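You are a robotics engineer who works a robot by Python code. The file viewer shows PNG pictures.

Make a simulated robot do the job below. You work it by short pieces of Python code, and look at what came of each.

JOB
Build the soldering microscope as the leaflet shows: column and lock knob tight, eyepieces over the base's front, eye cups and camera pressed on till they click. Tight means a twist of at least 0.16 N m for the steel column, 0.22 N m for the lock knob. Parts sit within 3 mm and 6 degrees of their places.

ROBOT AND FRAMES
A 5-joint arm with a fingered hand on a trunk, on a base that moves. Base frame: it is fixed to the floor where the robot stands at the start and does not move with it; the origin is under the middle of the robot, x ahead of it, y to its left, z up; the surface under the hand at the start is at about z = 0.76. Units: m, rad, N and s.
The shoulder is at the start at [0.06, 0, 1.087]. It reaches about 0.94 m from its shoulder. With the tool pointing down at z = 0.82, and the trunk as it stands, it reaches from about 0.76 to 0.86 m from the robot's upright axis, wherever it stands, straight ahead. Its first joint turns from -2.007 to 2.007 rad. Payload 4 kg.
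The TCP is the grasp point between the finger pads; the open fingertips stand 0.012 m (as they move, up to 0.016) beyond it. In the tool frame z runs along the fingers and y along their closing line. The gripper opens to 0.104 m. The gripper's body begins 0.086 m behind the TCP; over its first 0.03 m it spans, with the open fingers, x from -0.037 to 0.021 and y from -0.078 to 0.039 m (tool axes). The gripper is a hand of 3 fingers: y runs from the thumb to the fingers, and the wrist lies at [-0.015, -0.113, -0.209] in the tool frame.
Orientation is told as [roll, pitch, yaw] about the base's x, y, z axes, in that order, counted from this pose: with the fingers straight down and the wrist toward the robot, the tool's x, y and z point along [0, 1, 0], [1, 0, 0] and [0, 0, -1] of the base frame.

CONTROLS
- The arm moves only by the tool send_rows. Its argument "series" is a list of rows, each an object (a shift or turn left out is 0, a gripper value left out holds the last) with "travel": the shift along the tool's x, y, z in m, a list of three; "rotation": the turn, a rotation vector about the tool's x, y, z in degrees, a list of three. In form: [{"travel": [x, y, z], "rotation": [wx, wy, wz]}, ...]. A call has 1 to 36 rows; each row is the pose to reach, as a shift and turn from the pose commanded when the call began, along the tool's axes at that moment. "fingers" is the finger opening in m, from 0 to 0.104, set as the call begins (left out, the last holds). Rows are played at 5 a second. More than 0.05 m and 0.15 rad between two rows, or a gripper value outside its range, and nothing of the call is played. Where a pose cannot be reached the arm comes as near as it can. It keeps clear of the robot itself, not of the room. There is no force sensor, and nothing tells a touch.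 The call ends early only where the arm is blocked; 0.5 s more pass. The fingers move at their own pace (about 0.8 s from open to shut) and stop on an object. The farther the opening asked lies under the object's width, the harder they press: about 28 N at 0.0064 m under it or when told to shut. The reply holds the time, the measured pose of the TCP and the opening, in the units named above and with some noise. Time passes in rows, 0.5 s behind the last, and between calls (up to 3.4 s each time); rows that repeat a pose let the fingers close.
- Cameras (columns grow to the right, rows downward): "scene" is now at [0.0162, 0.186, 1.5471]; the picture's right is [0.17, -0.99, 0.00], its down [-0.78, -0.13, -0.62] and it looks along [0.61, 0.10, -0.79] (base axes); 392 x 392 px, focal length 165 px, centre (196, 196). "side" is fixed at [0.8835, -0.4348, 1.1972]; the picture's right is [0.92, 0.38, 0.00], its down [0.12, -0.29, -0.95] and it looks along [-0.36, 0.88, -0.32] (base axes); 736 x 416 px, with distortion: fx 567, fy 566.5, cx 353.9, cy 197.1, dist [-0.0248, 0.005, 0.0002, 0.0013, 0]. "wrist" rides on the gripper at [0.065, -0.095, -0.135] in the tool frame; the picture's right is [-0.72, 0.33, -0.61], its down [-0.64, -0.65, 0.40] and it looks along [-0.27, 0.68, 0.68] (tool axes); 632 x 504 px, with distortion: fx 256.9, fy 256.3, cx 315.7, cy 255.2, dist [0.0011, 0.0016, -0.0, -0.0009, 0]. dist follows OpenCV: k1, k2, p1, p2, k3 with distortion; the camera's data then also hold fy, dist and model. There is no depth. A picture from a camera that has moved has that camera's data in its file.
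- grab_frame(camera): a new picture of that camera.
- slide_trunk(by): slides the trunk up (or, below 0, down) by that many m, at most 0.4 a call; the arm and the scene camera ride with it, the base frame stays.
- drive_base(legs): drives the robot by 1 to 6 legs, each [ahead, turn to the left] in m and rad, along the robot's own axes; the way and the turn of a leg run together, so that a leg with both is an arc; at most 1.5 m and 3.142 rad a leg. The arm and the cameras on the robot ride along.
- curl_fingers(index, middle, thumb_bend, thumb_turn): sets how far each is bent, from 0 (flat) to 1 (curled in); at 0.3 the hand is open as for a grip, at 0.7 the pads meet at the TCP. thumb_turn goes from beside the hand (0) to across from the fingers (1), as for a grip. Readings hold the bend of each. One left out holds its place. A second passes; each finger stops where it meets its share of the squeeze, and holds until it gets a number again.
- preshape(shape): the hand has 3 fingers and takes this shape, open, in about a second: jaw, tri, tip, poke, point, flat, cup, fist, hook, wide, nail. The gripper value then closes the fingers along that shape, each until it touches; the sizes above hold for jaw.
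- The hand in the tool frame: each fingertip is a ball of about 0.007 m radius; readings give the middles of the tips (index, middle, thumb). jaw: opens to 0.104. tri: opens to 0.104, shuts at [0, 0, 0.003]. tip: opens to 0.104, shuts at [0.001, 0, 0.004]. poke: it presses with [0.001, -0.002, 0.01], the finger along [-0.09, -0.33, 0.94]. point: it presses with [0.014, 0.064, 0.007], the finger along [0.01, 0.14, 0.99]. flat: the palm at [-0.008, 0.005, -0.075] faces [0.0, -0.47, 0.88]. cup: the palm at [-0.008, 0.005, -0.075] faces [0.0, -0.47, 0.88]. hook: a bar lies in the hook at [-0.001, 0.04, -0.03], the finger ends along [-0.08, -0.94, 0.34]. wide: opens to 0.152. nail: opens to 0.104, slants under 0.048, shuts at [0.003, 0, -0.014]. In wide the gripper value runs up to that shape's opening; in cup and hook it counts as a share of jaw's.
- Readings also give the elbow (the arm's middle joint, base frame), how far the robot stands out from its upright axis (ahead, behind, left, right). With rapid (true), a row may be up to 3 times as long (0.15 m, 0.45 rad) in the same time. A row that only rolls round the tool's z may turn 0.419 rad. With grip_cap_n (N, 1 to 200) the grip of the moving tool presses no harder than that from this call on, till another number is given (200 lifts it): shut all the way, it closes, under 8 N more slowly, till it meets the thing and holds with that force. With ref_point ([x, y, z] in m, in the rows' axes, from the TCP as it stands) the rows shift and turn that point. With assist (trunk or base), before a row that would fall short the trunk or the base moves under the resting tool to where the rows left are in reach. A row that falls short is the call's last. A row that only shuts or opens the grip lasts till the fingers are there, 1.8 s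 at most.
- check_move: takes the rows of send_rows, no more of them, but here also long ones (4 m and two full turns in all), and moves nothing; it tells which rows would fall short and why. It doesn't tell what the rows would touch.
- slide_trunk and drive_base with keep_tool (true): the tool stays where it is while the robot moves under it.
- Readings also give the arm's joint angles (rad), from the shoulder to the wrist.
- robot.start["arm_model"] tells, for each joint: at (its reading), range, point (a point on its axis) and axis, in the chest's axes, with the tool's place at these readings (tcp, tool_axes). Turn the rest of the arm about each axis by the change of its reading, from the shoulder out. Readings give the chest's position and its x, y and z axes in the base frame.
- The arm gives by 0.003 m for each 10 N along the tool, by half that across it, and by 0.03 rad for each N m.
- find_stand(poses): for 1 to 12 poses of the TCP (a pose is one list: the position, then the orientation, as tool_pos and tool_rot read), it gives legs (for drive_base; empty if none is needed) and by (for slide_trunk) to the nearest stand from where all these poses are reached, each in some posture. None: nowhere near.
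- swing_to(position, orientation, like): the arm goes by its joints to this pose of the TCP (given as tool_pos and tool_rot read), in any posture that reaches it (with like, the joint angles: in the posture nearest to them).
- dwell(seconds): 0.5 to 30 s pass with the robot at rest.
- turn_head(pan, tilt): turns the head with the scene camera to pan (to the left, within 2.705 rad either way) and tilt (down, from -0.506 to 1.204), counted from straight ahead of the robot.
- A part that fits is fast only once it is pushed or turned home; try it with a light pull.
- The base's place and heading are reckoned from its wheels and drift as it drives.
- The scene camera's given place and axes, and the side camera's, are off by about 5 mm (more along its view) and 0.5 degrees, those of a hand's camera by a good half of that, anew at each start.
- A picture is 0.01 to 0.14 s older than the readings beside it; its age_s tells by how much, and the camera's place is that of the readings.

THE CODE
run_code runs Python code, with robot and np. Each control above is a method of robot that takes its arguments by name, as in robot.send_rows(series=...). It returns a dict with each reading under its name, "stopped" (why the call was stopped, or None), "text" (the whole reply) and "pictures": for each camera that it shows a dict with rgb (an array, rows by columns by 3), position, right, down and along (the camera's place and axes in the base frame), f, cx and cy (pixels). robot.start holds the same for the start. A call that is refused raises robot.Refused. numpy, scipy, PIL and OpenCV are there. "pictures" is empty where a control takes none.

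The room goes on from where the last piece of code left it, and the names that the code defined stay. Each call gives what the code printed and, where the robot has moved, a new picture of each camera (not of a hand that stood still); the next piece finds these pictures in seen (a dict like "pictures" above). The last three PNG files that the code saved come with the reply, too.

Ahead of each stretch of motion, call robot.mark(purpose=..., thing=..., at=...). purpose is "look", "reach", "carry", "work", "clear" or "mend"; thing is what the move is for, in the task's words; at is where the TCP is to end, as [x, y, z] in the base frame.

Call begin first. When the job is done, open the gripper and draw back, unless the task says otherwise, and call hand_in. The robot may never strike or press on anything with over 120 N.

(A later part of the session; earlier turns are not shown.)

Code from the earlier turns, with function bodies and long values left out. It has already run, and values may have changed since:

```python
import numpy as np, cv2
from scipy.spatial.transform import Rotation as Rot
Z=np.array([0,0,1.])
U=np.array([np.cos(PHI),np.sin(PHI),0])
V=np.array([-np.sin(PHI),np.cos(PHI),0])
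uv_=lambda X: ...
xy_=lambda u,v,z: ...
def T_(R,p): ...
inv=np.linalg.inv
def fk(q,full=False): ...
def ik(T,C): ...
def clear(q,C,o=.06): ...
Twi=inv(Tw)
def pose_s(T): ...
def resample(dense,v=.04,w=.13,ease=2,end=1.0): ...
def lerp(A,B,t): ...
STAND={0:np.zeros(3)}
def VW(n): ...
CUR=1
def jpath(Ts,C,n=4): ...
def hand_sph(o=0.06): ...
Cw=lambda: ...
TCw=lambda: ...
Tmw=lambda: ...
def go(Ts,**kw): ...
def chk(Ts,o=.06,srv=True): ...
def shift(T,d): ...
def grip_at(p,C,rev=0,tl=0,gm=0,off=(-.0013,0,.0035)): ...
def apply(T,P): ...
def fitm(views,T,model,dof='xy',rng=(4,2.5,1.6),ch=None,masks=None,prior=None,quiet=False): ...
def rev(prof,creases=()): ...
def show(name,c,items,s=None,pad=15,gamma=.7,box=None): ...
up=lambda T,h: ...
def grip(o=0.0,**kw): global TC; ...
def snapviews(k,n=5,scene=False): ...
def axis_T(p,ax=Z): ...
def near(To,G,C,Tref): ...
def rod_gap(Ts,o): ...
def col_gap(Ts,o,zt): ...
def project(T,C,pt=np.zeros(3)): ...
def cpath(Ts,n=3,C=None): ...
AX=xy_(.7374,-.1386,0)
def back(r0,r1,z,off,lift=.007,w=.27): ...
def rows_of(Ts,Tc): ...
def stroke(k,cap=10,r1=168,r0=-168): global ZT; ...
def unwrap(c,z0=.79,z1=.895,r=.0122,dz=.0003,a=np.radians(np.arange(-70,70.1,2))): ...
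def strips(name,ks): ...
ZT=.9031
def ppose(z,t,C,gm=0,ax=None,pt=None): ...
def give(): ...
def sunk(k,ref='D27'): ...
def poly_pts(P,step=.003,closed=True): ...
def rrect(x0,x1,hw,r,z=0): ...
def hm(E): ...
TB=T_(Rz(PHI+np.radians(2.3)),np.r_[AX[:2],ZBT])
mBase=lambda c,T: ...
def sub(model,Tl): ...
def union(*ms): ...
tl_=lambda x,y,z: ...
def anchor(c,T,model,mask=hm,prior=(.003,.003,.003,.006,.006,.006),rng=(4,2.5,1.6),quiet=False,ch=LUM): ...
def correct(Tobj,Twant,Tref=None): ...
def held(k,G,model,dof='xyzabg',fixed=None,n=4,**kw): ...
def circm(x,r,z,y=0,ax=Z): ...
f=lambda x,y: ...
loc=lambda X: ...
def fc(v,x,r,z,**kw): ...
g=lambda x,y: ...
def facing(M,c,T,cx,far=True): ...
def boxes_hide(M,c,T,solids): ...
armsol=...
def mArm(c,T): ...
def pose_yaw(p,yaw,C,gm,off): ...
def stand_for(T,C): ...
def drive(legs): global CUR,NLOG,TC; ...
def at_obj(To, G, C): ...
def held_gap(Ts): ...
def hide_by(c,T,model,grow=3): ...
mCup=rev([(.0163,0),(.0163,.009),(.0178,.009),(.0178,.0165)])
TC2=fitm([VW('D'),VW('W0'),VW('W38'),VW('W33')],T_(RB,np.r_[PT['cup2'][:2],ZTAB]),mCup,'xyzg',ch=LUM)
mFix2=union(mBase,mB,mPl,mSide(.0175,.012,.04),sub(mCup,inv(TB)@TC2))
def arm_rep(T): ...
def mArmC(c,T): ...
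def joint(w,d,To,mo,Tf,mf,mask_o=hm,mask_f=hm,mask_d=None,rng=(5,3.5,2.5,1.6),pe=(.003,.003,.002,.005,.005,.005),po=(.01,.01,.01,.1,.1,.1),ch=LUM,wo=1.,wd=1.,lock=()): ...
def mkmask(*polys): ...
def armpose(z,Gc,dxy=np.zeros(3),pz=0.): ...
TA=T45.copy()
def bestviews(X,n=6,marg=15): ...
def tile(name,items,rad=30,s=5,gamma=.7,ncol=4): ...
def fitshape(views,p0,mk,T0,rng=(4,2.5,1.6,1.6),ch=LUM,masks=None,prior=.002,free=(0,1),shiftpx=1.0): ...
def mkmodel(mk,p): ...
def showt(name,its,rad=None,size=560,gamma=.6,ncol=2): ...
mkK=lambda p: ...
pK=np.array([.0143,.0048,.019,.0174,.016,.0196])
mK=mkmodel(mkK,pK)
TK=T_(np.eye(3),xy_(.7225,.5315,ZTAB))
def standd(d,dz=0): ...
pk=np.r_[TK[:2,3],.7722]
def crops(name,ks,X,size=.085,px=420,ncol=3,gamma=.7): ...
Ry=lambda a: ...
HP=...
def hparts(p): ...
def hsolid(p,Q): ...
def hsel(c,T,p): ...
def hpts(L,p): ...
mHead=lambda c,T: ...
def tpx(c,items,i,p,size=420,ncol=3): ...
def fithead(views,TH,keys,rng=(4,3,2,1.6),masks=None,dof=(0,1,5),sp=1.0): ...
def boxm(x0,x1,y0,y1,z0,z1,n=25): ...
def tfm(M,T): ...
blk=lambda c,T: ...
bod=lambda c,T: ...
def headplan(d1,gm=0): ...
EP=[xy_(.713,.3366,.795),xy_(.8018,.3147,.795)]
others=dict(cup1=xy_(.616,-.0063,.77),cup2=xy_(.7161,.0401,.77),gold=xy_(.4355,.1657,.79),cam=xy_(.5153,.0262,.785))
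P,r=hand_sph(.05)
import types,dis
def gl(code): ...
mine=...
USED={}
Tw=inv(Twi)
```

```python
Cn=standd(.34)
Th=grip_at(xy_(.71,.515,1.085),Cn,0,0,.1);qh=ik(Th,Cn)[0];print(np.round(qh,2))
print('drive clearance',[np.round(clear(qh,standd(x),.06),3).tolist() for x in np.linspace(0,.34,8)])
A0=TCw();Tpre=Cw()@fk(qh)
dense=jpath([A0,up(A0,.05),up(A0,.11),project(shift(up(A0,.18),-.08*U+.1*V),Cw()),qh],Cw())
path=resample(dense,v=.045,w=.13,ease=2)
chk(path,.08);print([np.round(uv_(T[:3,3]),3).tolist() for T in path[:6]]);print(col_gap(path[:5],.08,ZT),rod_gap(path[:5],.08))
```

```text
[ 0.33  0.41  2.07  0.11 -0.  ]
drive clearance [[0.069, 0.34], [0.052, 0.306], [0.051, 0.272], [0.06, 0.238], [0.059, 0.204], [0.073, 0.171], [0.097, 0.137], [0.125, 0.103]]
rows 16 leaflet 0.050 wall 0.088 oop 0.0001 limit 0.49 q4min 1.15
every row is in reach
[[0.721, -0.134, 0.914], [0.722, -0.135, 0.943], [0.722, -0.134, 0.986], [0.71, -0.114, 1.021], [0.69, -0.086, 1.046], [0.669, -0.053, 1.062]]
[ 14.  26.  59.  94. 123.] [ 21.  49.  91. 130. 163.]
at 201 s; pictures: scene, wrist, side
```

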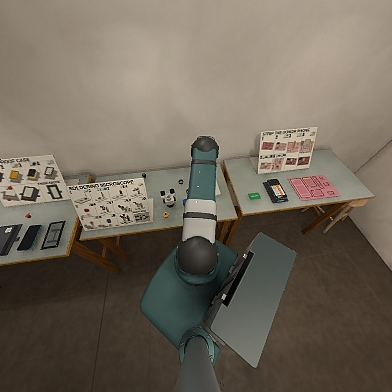

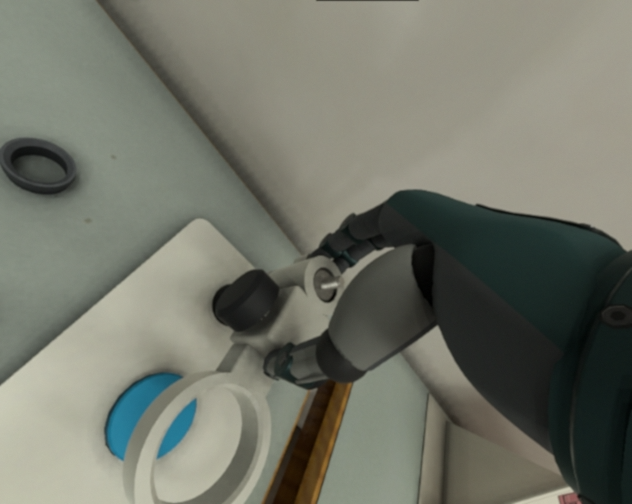

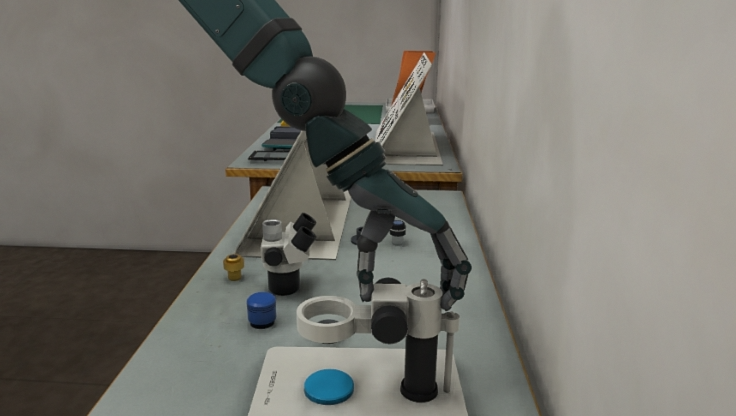

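```python
robot.mark(purpose='clear',thing='focus arm',at=path[2][:3,3].tolist())
grip(.08);HELD=None
robot.mark(purpose='reach',thing='lock knob',at=Th[:3,3].tolist())
ok=go(path)
w,d=snapviews(46,scene=True)
if ok:
    drive([[.34,0]]);w,d=snapviews(47,scene=True)
    print(pose_s(Tmw()))
    show('a.png',w,[(TK,mK),(TC2,mCup)],box=(0,0,632,504),s=2)
    show('b.png',d,[(TA,mArmC),(TB,mFix2)],pad=30)
```

```text
t 202.0 stopped None | meas uvz [ 0.7093 -0.1675  0.8997] rpy [-11.3   3.2  -0. ] open 0.0812 bend [0.39, 0.39, 0.38, 0.98] q [ 1.033  1.241  1.141  0.141 -0.344] chest [-0.0115, -0.0232, 1.2698]
   tips [[0.0053, 0.0479, 0.0036], [-0.0104, 0.0485, 0.0039], [0.0002, -0.0478, 0.0035]]
t 206.1 stopped None | meas uvz [0.4813 0.25   1.0896] rpy [ 0.   5.6 24.9] open 0.0811 bend [0.39, 0.39, 0.38, 0.98] q [ 0.326  0.412  2.07   0.112 -0.002] chest [-0.0112, -0.0226, 1.2716]
   cmd uvz [0.4806 0.25   1.0888] rpy [-0.   5.7 24.8] | cmd-want mm 0.2 mrad 0.3 | meas-cmd uvz mm [ 0.7 -0.   0.8] rot mrad [ 0.8 -1.3  1.4]
   world uvz [0.4739 0.2723 1.0896] rpy [ 0.   5.6 27.3]
t 208.4 stopped None | meas uvz [0.7288 0.4809 1.0895] rpy [ 0.   5.7 24.8] open 0.0811 bend [0.39, 0.39, 0.38, 0.98] q [ 0.326  0.414  2.07   0.112 -0.002] chest [0.15, 0.2752, 1.2701]
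[0.1491, 0.2793, 1.079]
uvz [0.7118 0.513  1.0895] rpy [ 0.   5.7 27.1]
a.png box (0, 0, 632, 504) s 2
b.png box (212, 252, 502, 416) s 3
at 208 s; pictures: scene, wrist, side, a.png, b.png
```

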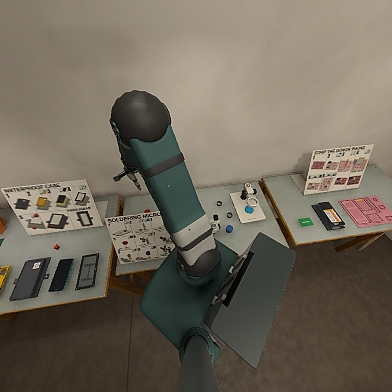

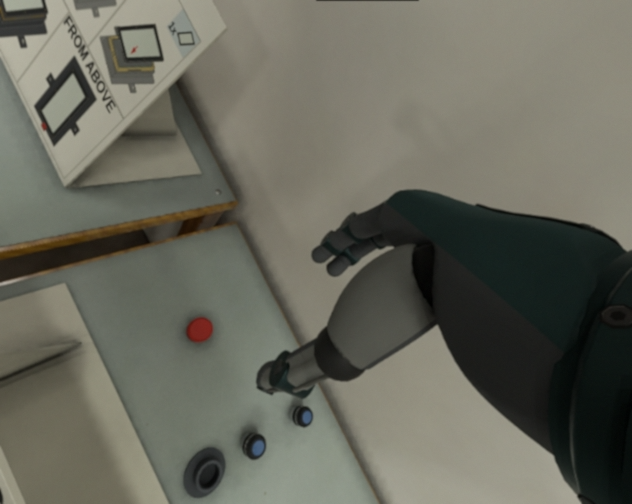

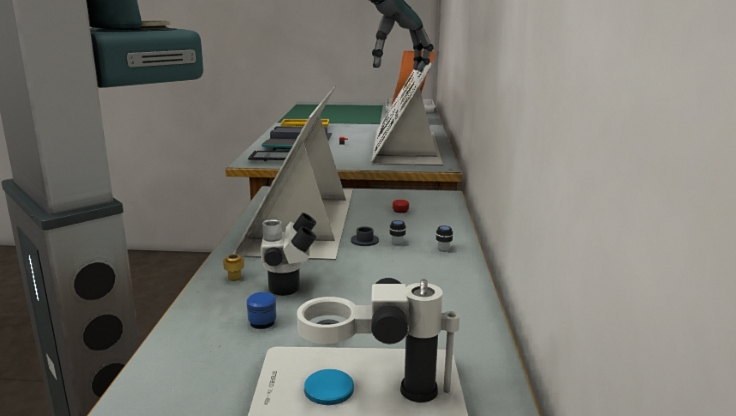

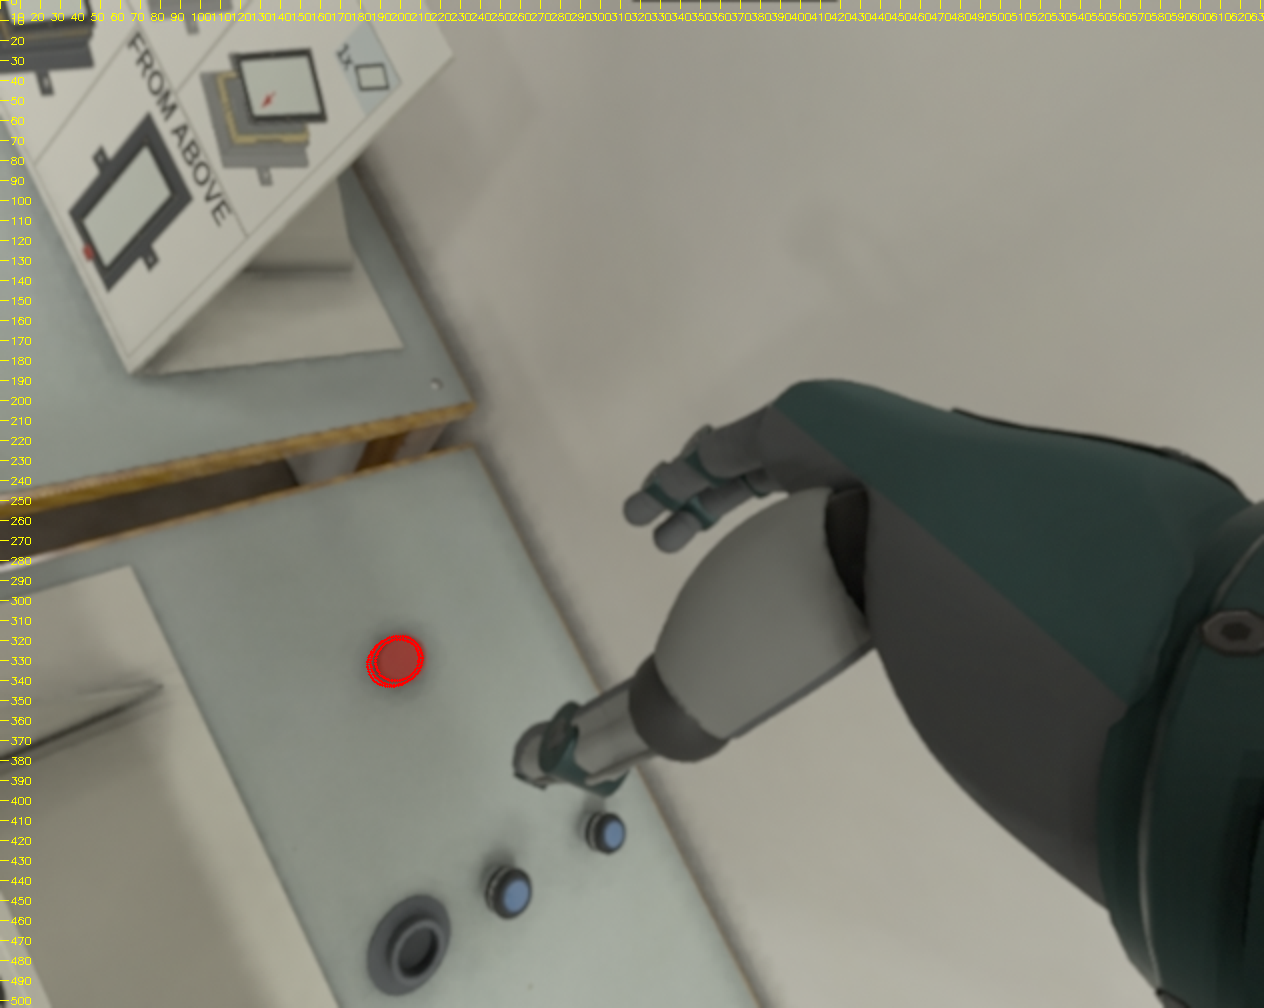

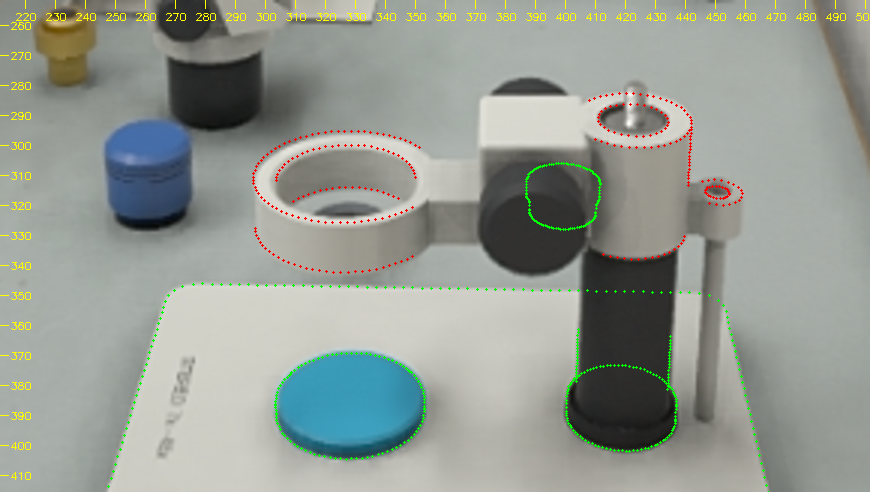

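```python
RG=[1,-1,0]
TKs=fitm([w],TK,mK,'xyg',ch=RG,rng=(5,3,2))
Tg=grip_at(np.r_[TKs[:2,3],.7722],Cw(),0,0,.1,off=(-.0018,-.002,.0035))
A0=TCw();Th=up(Tg,.036)
path=resample(cpath([A0,up(Tg,.15),Th]),v=.045,ease=2)
chk(path,.06)
robot.mark(purpose='reach',thing='lock knob',at=Tg[:3,3].tolist())
go(path,fingers=.058)
w,d=snapviews(48)
TKs=fitm([w],TKs,mK,'xyg',ch=RG,rng=(5,3,2),masks=[hm])
showt('a.png',[(w,[(TKs,mK)]),(d,[(TK,mK)])])
```

```text
fit xyg moved [ 2.7 -0.7] bias [0.03] med res 0.25 n [335] -> uvz [0.7252 0.5308 0.7598] axis [0. 0. 1.]
rows 9 leaflet 0.035 wall 0.086 oop 0.0000 limit 0.50 q4min 1.76
every row is in reach
t 210.6 stopped None | meas uvz [0.7445 0.4996 0.8127] rpy [ 0.1  5.7 25.8] open 0.0561 bend [0.48, 0.48, 0.49, 1.0] q [ 0.307  1.166  1.763 -0.332  0.   ] chest [0.149, 0.2764, 1.2695]
   cmd uvz [0.7441 0.5007 0.8116] rpy [-0.   5.7 26. ] | cmd-want mm 0.2 mrad 0.1 | meas-cmd uvz mm [ 0.4 -1.1  1.1] rot mrad [ 1.9 -0.5 -2.5]
   world uvz [0.7268 0.5324 0.8127] rpy [ 0.1  5.7 28.2]
fit xyg moved [-3.9  0.5] bias [-1.05] med res 0.26 n [87] -> uvz [0.7213 0.5313 0.7598] axis [0. 0. 1.]
at 211 s; pictures: scene, wrist, side, a.png
```

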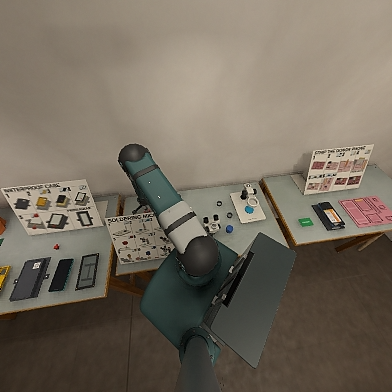

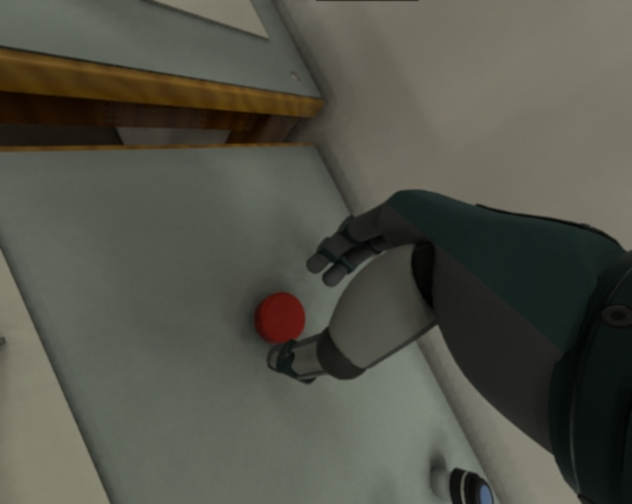

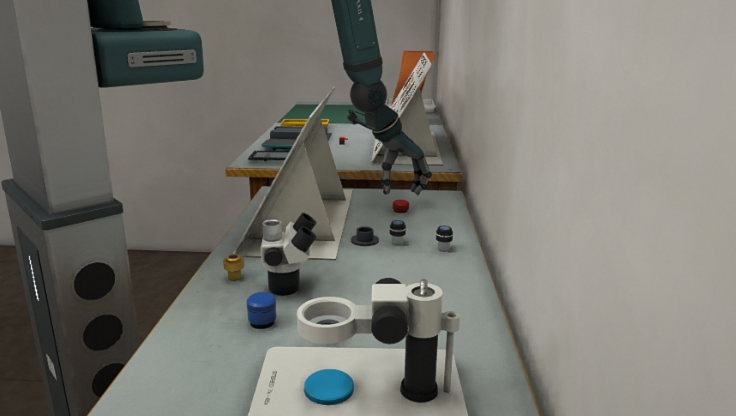

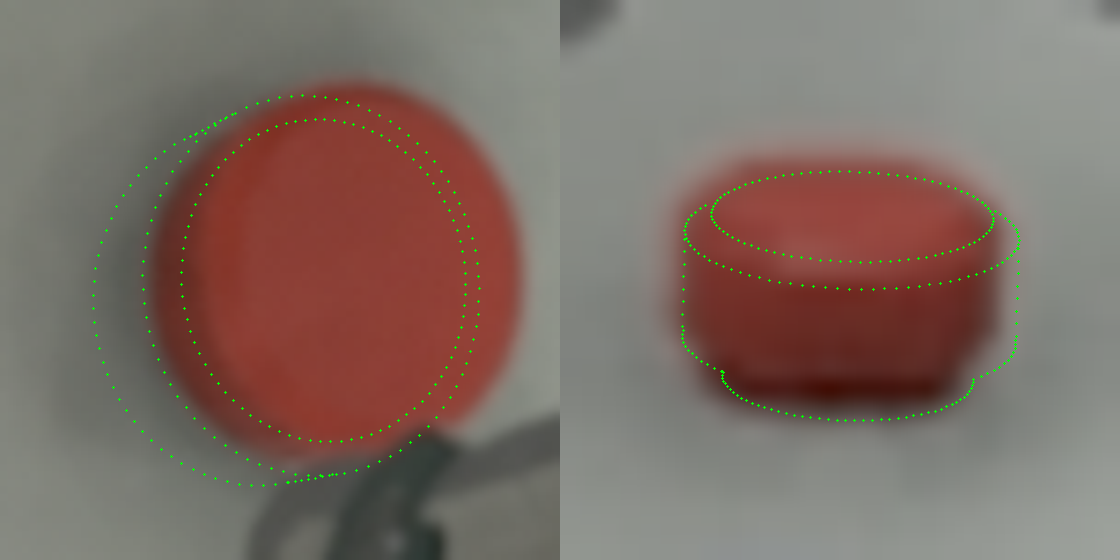

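```python
mKo=rev(mkK(pK)[0])
mk_=lambda E:E[:,1]<337
TKs=fitm([w],shift(TKs,.004*U),mKo,'xyg',ch=RG,rng=(6,4,3,2),masks=[mk_])
TKz=fitm([w],TKs,mKo,'xyz',ch=RG,rng=(3,2),masks=[mk_])
showt('a.png',[(w,[(TKs,mK)]),(w,[(TKz,mK)])])
print('in tool',np.round(apply(inv(Tmw()),TKs[:3,3]+[0,0,.0124]),4))
```

```text
fit xyg moved [ 2.1 -1.2] bias [-0.02] med res 0.06 n [81] -> uvz [0.7274 0.5301 0.7598] axis [0. 0. 1.]
fit xyz moved [-0.1 -0.   0.1] bias [-0.] med res 0.12 n [81] -> uvz [0.7273 0.53   0.7599] axis [0. 0. 1.]
in tool [-0.0024  0.0035  0.0404]
at 211 s; pictures: a.png
```

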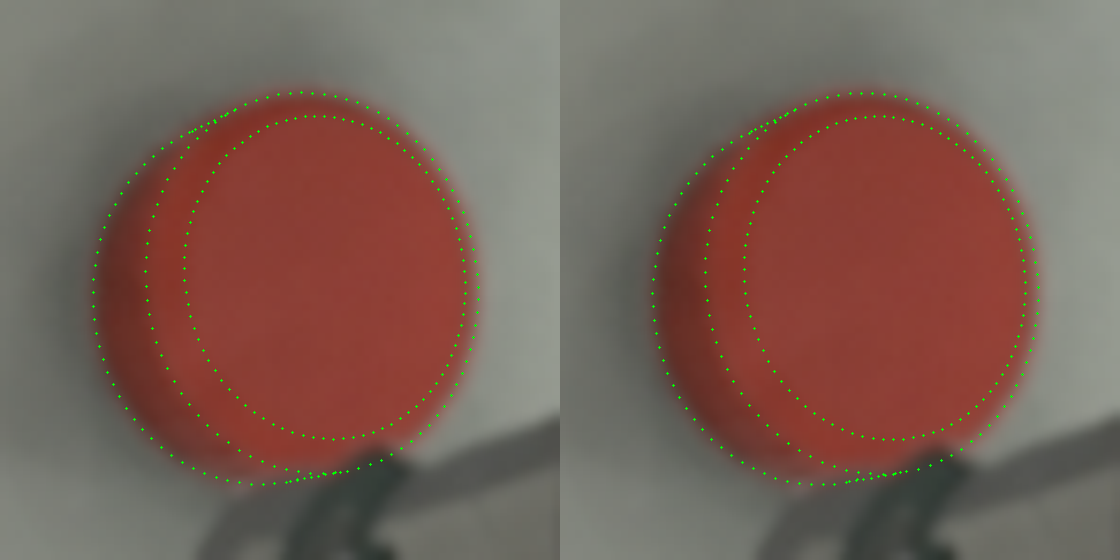

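```python
GMK=.05
Tg=grip_at(np.r_[TKs[:2,3],.7718],Cw(),0,0,GMK,off=(-.0018,-.002,.0035))
path=resample(cpath([TCw(),up(Tg,.018),Tg]),v=.014,ease=1)
chk(path,.056)
robot.mark(purpose='reach',thing='lock knob',at=Tg[:3,3].tolist())
go(path)
print('in tool',np.round(apply(inv(Tmw()),np.r_[TKs[:2,3],.7718]),4))
grip(0.0,grip_cap_n=15)
w,d=snapviews(49)
GK=inv(Tmw())@TKs
showt('a.png',[(w,[(TKs,mK)]),(d,[(TK,mK)])])
```

```text
rows 4 leaflet 0.029 wall 0.087 oop 0.0000 limit 0.81 q4min 1.71
every row is in reach
t 211.8 stopped None | meas uvz [0.7442 0.4984 0.7744] rpy [ 0.1  3.  25.7] open 0.0561 bend [0.48, 0.48, 0.49, 1.0] q [ 0.309  1.274  1.71  -0.438  0.   ] chest [0.1488, 0.2764, 1.2695]
   cmd uvz [0.7462 0.4999 0.7751] rpy [ 0.   2.9 25.7] | cmd-want mm 0.1 mrad 0.2 | meas-cmd uvz mm [-2.  -1.5 -0.7] rot mrad [ 0.3  2.2 -0.1]
   world uvz [0.7265 0.5311 0.7744] rpy [ 0.1  3.  28. ]
in tool [-0.0014  0.0004  0.0026]
t 213.3 stopped None | meas uvz [0.7439 0.4982 0.7746] rpy [ 0.1  3.  25.7] open 0.0307 bend [0.58, 0.58, 0.58, 1.0] q [ 0.309  1.274  1.712 -0.438  0.   ] chest [0.1488, 0.2763, 1.2695]
   tips [[0.0067, 0.0232, 0.0041], [-0.0106, 0.0219, 0.0047], [0.0015, -0.0239, 0.0027]]
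at 213 s; pictures: scene, wrist, side, a.png
```

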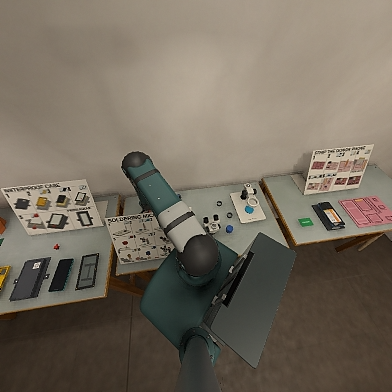

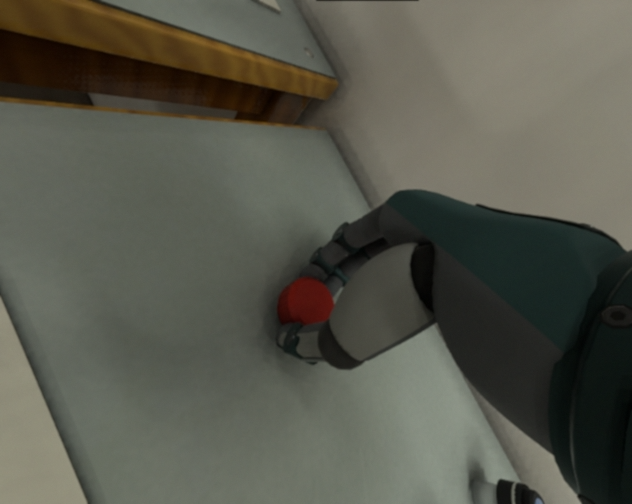

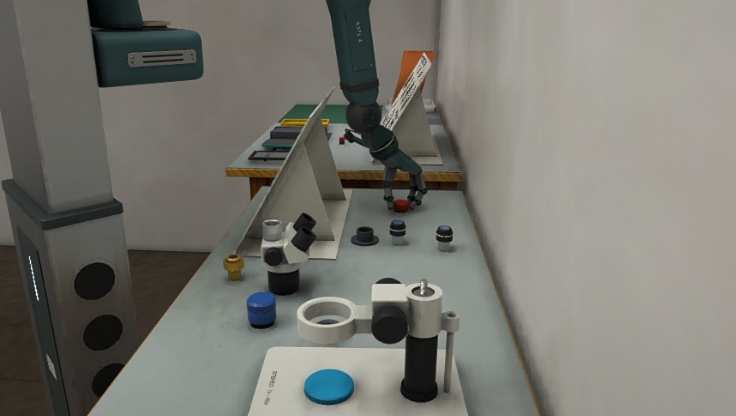

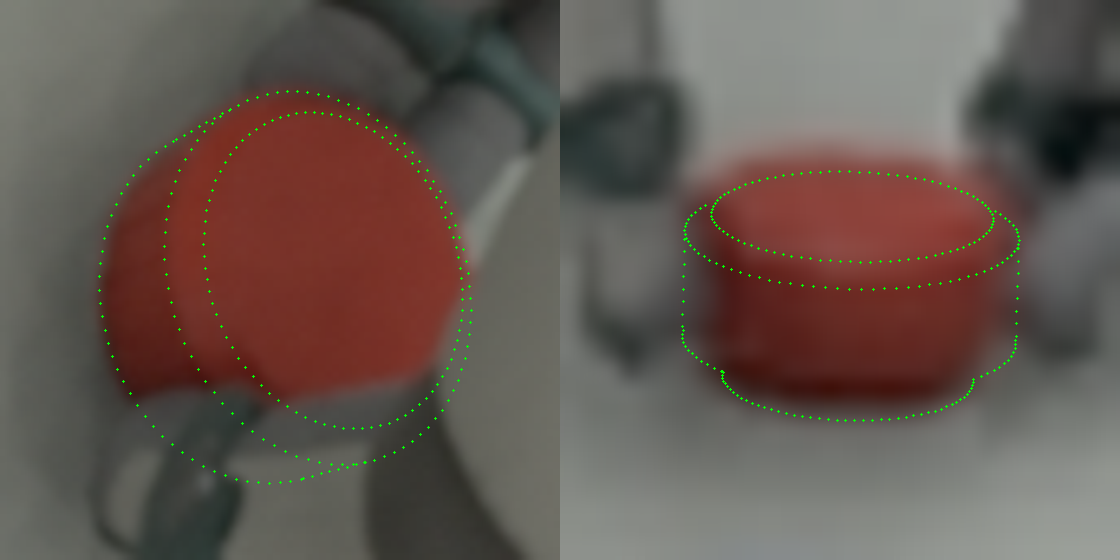

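```python
A0=TCw();HELD=(np.array([GK[:3,3]+GK[:3,2]*.011]),np.array([.022]))
Tt=near(T_(np.eye(3),np.r_[AX[:2],.9285]),GK,Cw(),grip_at(np.r_[AX[:2],.93],Cw(),0,0,GMK))
Tmid=grip_at(xy_(.73,.36,.99),Cw(),0,0,GMK);Tmid2=grip_at(xy_(.735,0.0,1.0),Cw(),0,0,GMK)
dense=cpath([A0,up(A0,.05),up(A0,.14),Tmid,Tmid2,up(Tt,.05),Tt])
path=resample(dense,v=.045,w=.13,ease=2,end=.7)
chk(path,.035);print(pose_s(Tt));print(held_gap(path[-8:]))
robot.mark(purpose='carry',thing='lock knob',at=Tt[:3,3].tolist())
go(path)
w,d=snapviews(50)
To=Tmw()@GK
show('a.png',w,[(To,mK),(TA,mArmC),(TB,mFix2)],box=(20,150,420,504),s=3)
show('b.png',d,[(To,mK),(TA,mArmC)],box=(380,230,470,320),s=9)
```

```text
rows 22 leaflet 0.029 wall 0.088 oop 0.0000 limit 0.32 q4min 1.62
every row is in reach
uvz [ 0.7378 -0.1372  0.9433] rpy [  0.1   3.  -42.2]
[[ 0.185  0.146  0.109  0.076  0.051  0.032  0.01  -0.001]
 [ 0.975  0.975  0.975  0.973  0.967  0.951  0.929  0.918]]
t 218.2 stopped None | meas uvz [ 0.7286 -0.1715  0.9435] rpy [  0.1   3.  -44.5] open 0.0294 bend [0.59, 0.59, 0.58, 1.0] q [ 1.534  0.951  1.62  -0.024  0.002] chest [0.1489, 0.2763, 1.2695]
   cmd uvz [ 0.7282 -0.1698  0.9432] rpy [  0.1   3.  -44.5] | cmd-want mm 0.2 mrad 0.1 | meas-cmd uvz mm [ 0.5 -1.7  0.3] rot mrad [ 0.2 -0.3  0.6]
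   world uvz [ 0.7381 -0.1388  0.9435] rpy [  0.1   3.  -42.2]
a.png box (20, 150, 420, 504) s 3
b.png box (380, 230, 470, 320) s 9
at 218 s; pictures: scene, wrist, side, a.png, b.png
```

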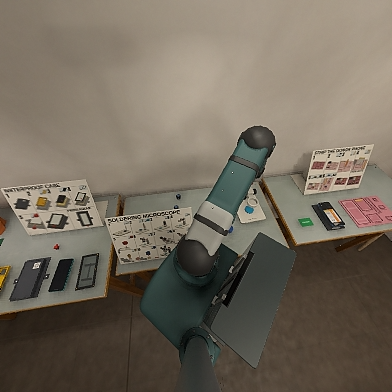

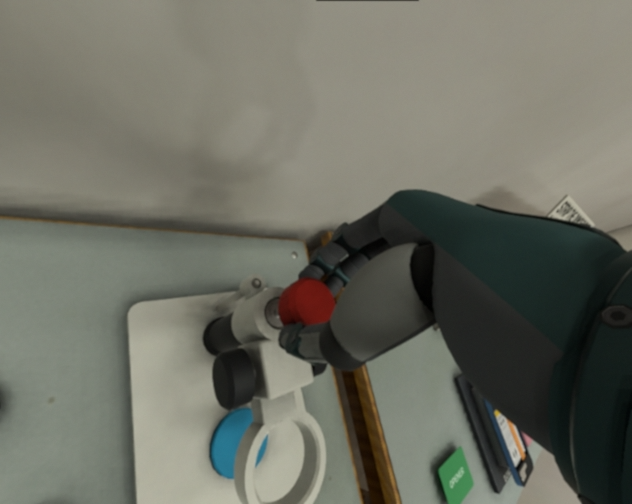

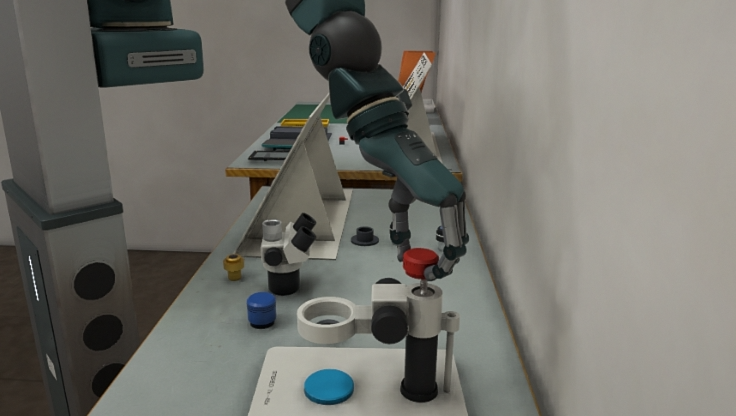

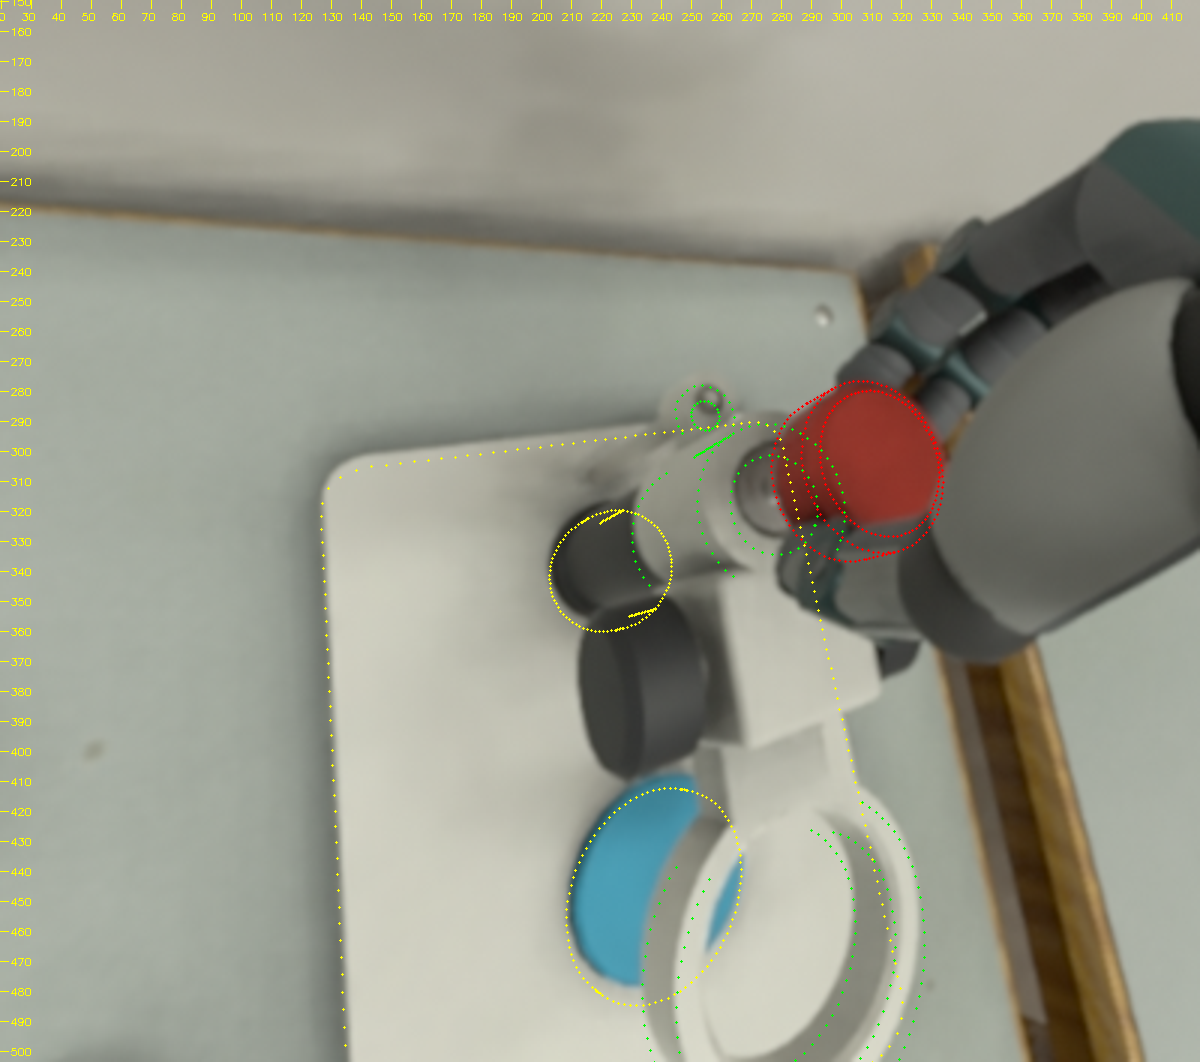

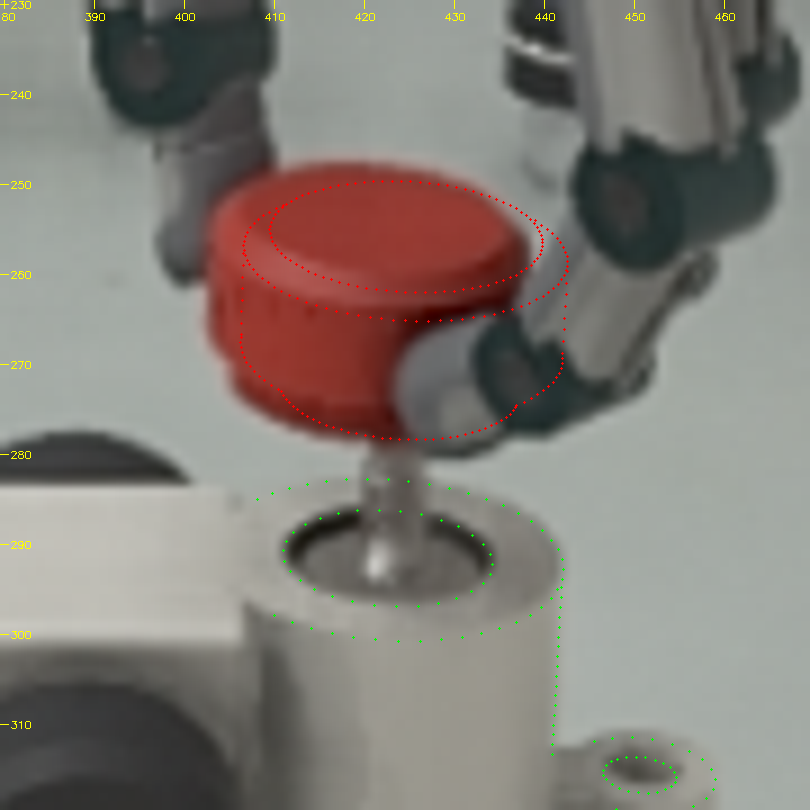

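```python
def s_rev(prof,e=.0003):
    prof=np.array(prof,float);return lambda Q:np.hypot(Q[...,0],Q[...,1])<np.interp(Q[...,2],prof[:,1]+1e-7*np.arange(len(prof)),prof[:,0],left=-1,right=-1)-e
s_arm=lambda Q:np.any([f_(Q[...,0],Q[...,1],Q[...,2]) for f_ in armsol],0)
s_head=lambda Q:hsolid(HP,Q)
def occl(model,solids):
    def m_(c,T):
        M=model(c,T);P=apply(T,M[:,:3]);dr=np.array(c['position'])-P;dr/=np.linalg.norm(dr,axis=1)[:,None];Q=P[:,None]+dr[:,None]*np.arange(.0015,.25,.0015)[None,:,None];h=np.zeros(len(P),bool)
        for Ts,fs in solids: h|=fs(apply(inv(Ts),Q.reshape(-1,3)).reshape(Q.shape)).any(1)
        return M[~h]
    return m_
def fatten(fs,g=.002): return lambda Q:np.any([fs(Q+dd_) for dd_ in g*np.r_[np.eye(3),-np.eye(3)]],0)
SL=(TB,s_rev([(.0165,.008),(.0165,.083)]))
def fixedm(extra=()):
    return union(occl(mFix2,[(TA,fatten(s_arm)),SL]+list(extra)),occl(sub(mArmC,inv(TB)@TA),list(extra)))
hmK=mkmask([(272,322),(335,318),(332,285),(298,277),(300,255),(340,215),(400,180),(632,200),(632,504),(540,504),(420,340),(350,375),(300,372),(274,352)])
To=Tmw()@GK;sK=s_rev(mkK(pK)[0]);mF=fixedm([(To,fatten(sK))])
cw,E=anchor(w,TB,mF,mask=hmK,prior=(.008,.008,.003,.006,.006,.015),rng=(9,6,4,2.5,1.6))
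print('hand shift',np.round(1000*uv_(apply(E,To[:3,3])-To[:3,3]),1),'rot',np.round(1000*uv_(Rot.from_matrix(E[:3,:3]).as_rotvec()),1))
show('a.png',cw,[(E@To,mK),(TB,mF)],box=(20,150,420,504),s=3)
show('b.png',d,[(E@To,mK),(TA,mArmC)],box=(380,230,470,320),s=9)
```

```text
fit xyzabc moved [ 3.9 -1.4 -0.6  4.1 -3.4 -1.7] bias [0.] med res 0.36 n [397] -> uvz [ 0.7712 -0.1435  0.9585] axis [-0.003 -0.004  1.   ]
hand shift [-4.   1.2  0.7] rot [-4.1  3.4  1.7]
a.png box (20, 150, 420, 504) s 3
b.png box (380, 230, 470, 320) s 9
at 218 s; pictures: a.png, b.png
```

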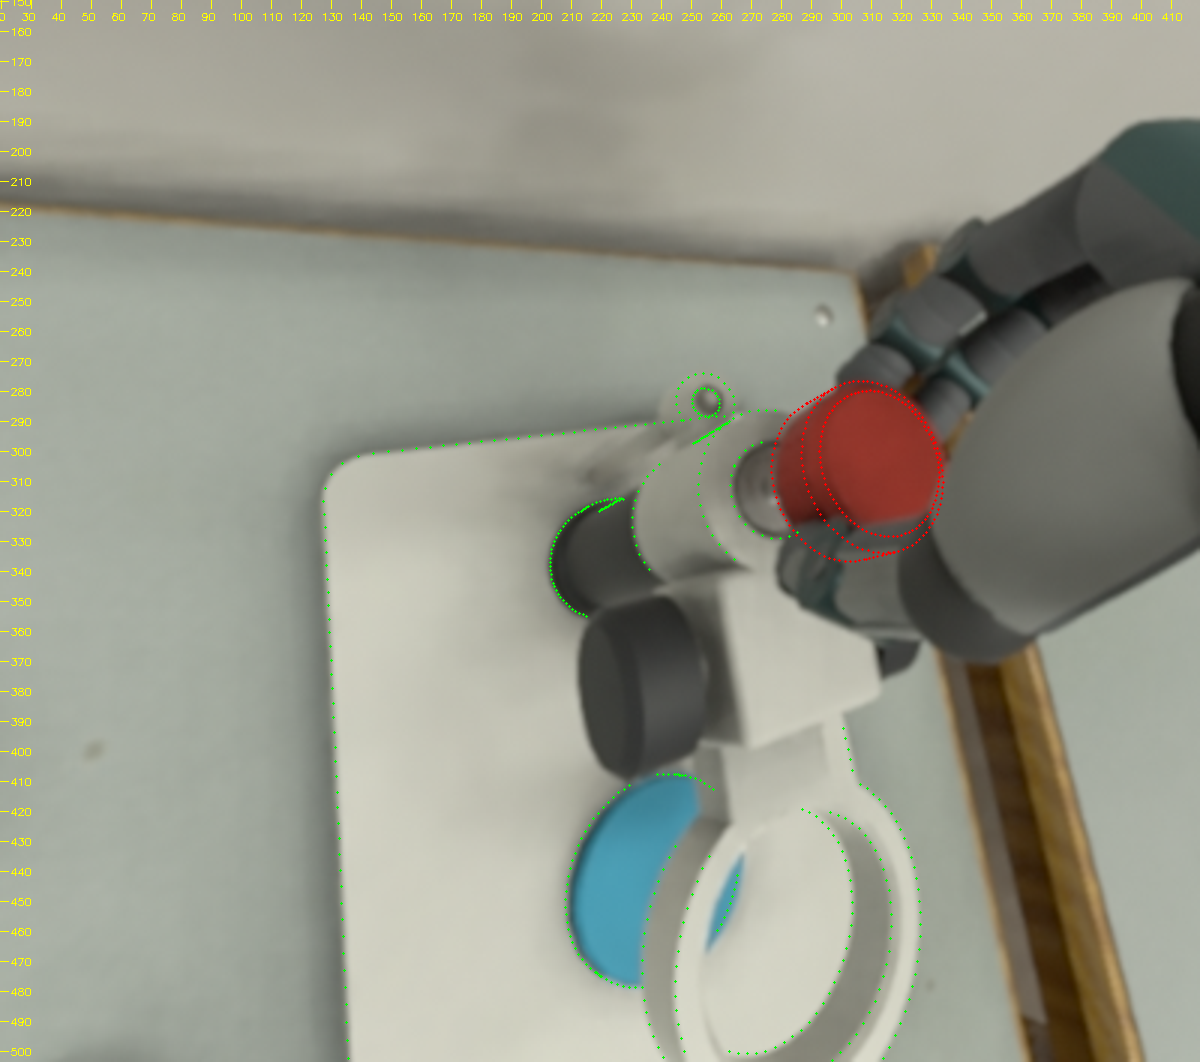

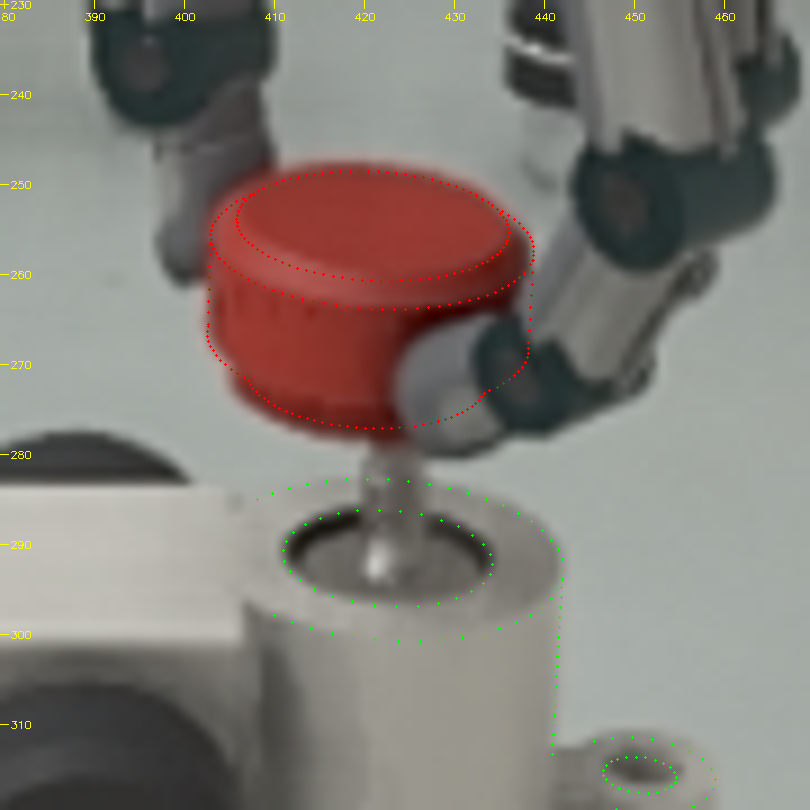

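```python
STAND[CUR][:2]+=(-.0044*U+.0013*V)[:2]
w=VW('W50');d=VW('D50');To=Tmw()@GK
cw,E=anchor(w,TB,mF,mask=hmK,prior=(.003,.003,.002,.004,.004,.004),rng=(4,2.5,1.6));To=E@To
def polymask(*polys):
    from matplotlib.path import Path
    return lambda E_:~np.any([Path(np.array(p_,float)).contains_points(E_) for p_ in polys],0)
def polymask(*polys):
    m_=np.zeros((520*4,760*4),np.uint8)
    for p_ in polys: cv2.fillPoly(m_,[(np.array(p_)*4).astype(np.int32)],1)
    return lambda E_:m_[np.clip((E_[:,1]*4).astype(int),0,2079),np.clip((E_[:,0]*4).astype(int),0,3039)]==0
mw=polymask([(270,320),(326,316),(330,308),(345,308),(345,350),(270,350)]);md=polymask([(421,262),(445,260),(445,285),(421,285)])
mkKo=lambda p:(mkK(p)[0],[])
pK2,To2,sh=fitshape([cw,d],[.016,.005,.019,.0178,.016,.0205],mkKo,To,ch=RG,masks=[mw,md],free=(0,1,2),shiftpx=.1,prior=.001,rng=(3,2,1.6))
mKo2=mkmodel(mkKo,pK2);mK2=mkmodel(mkK,pK2)
To3=fitm([cw,d],To2,mKo2,'xyzab',ch=RG,masks=[mw,md],rng=(2,1.6),prior=[.003,.003,.003,.02,.02])
print('vs stud',np.round(1000*uv_(To3[:3,3]-np.r_[AX[:2],.9185]),1), 'arm bore',np.round(1000*uv_(apply(TA,[0,0,.045])-np.r_[AX[:2],.9185]),1))
showt('a.png',[(cw,[(To3,mK2)]),(d,[(To3,mK2)])],size=640)
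```

```text
fit xyzabc moved [-0.5  0.2 -0.5  2.8 -3.2 -0.7] bias [0.] med res 0.34 n [411] -> uvz [ 0.7624 -0.1406  0.9585] axis [-0.003 -0.003  1.   ]
shape mm [15.7  5.  18.6 19.1 16.4 21. ] uvz [ 0.7333 -0.1396  0.9291] px [ 0. -0. -0.  0.] res 0.19
fit xyzab moved [-0.3 -0.1 -0.  -4.7 28.2] bias [0. 0.] med res 0.18 n [68, 100] -> uvz [ 0.733  -0.1397  0.9291] axis [0.031 0.007 0.999]
vs stud [-4.4 -1.1 10.6] arm bore [ -0.1   0.6 -13.9]
at 218 s; pictures: a.png
```

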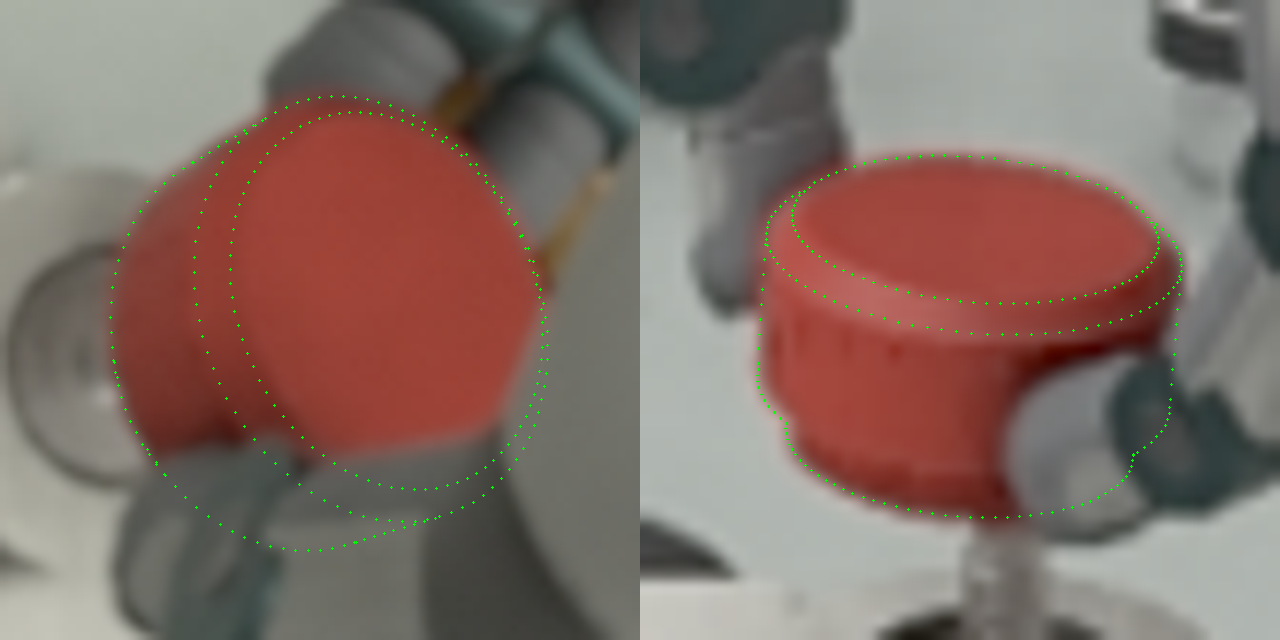

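```python
pK=pK2;mK=mK2;mKo=mKo2;sK=s_rev(mkK(pK)[0])
Tob=axis_T(To3[:3,3],Z+.024*U);STUD=np.r_[(AX+.0003*U+.0002*V)[:2],0]
Tn,Gc=correct(Tob,T_(np.eye(3),STUD+[0,0,.9207]));print(pose_s(Tn))
robot.mark(purpose='carry',thing='lock knob',at=Tn[:3,3].tolist())
go([project(up(lerp(TCw(),Tn,.7),.001),Cw()),Tn])
def knobfit(k,To,md=md,n=5):
    w,d=snapviews(k,n);mF=fixedm([(To,fatten(sK))])
    cw,E=anchor(w,TB,mF,mask=hmK,prior=(.003,.003,.002,.004,.004,.004),rng=(4,2.5,1.6),quiet=True)
    T=fitm([cw,d],To,mKo,'xyzab',ch=RG,masks=[mw,md],rng=(4,2.5,1.6),prior=[.005,.005,.005,.02,.02])
    print('vs stud',np.round(1000*uv_(T[:3,3]-STUD-[0,0,.9185]),1),'hand shift',np.round(1000*uv_(apply(E,To[:3,3])-To[:3,3]),1));return T,cw,d
md=polymask([(425,268),(450,266),(450,290),(425,290)])
T51,cw,d=knobfit(51,TCw()@Gc,md)
showt('a.png',[(cw,[(T51,mK)]),(d,[(T51,mK)])],size=640)
```

```text
uvz [ 0.7376 -0.1346  0.9348] rpy [  1.    2.  -43.2]
t 218.9 stopped None | meas uvz [ 0.733  -0.1713  0.9348] rpy [  0.9   1.9 -45.3] open 0.0295 bend [0.59, 0.59, 0.58, 1.0] q [ 1.531  0.977  1.613 -0.059  0.026] chest [0.149, 0.2761, 1.2695]
   cmd uvz [ 0.7328 -0.1687  0.9348] rpy [  1.    1.9 -45.6] | cmd-want mm 0.2 mrad 0.3 | meas-cmd uvz mm [ 0.1 -2.6 -0. ] rot mrad [-2.4  0.6  3.8]
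   world uvz [ 0.738  -0.1371  0.9348] rpy [  0.9   1.9 -43. ]
fit xyzab moved [-0.2 -0.9 -1.2 -4.9 10.3] bias [0. 0.] med res 0.19 n [68, 96] -> uvz [ 0.7377 -0.1393  0.9195] axis [0.01  0.005 1.   ]
vs stud [-0.  -0.9  1. ] hand shift [ 0.3 -0.2  0. ]
at 219 s; pictures: scene, wrist, side, a.png
```

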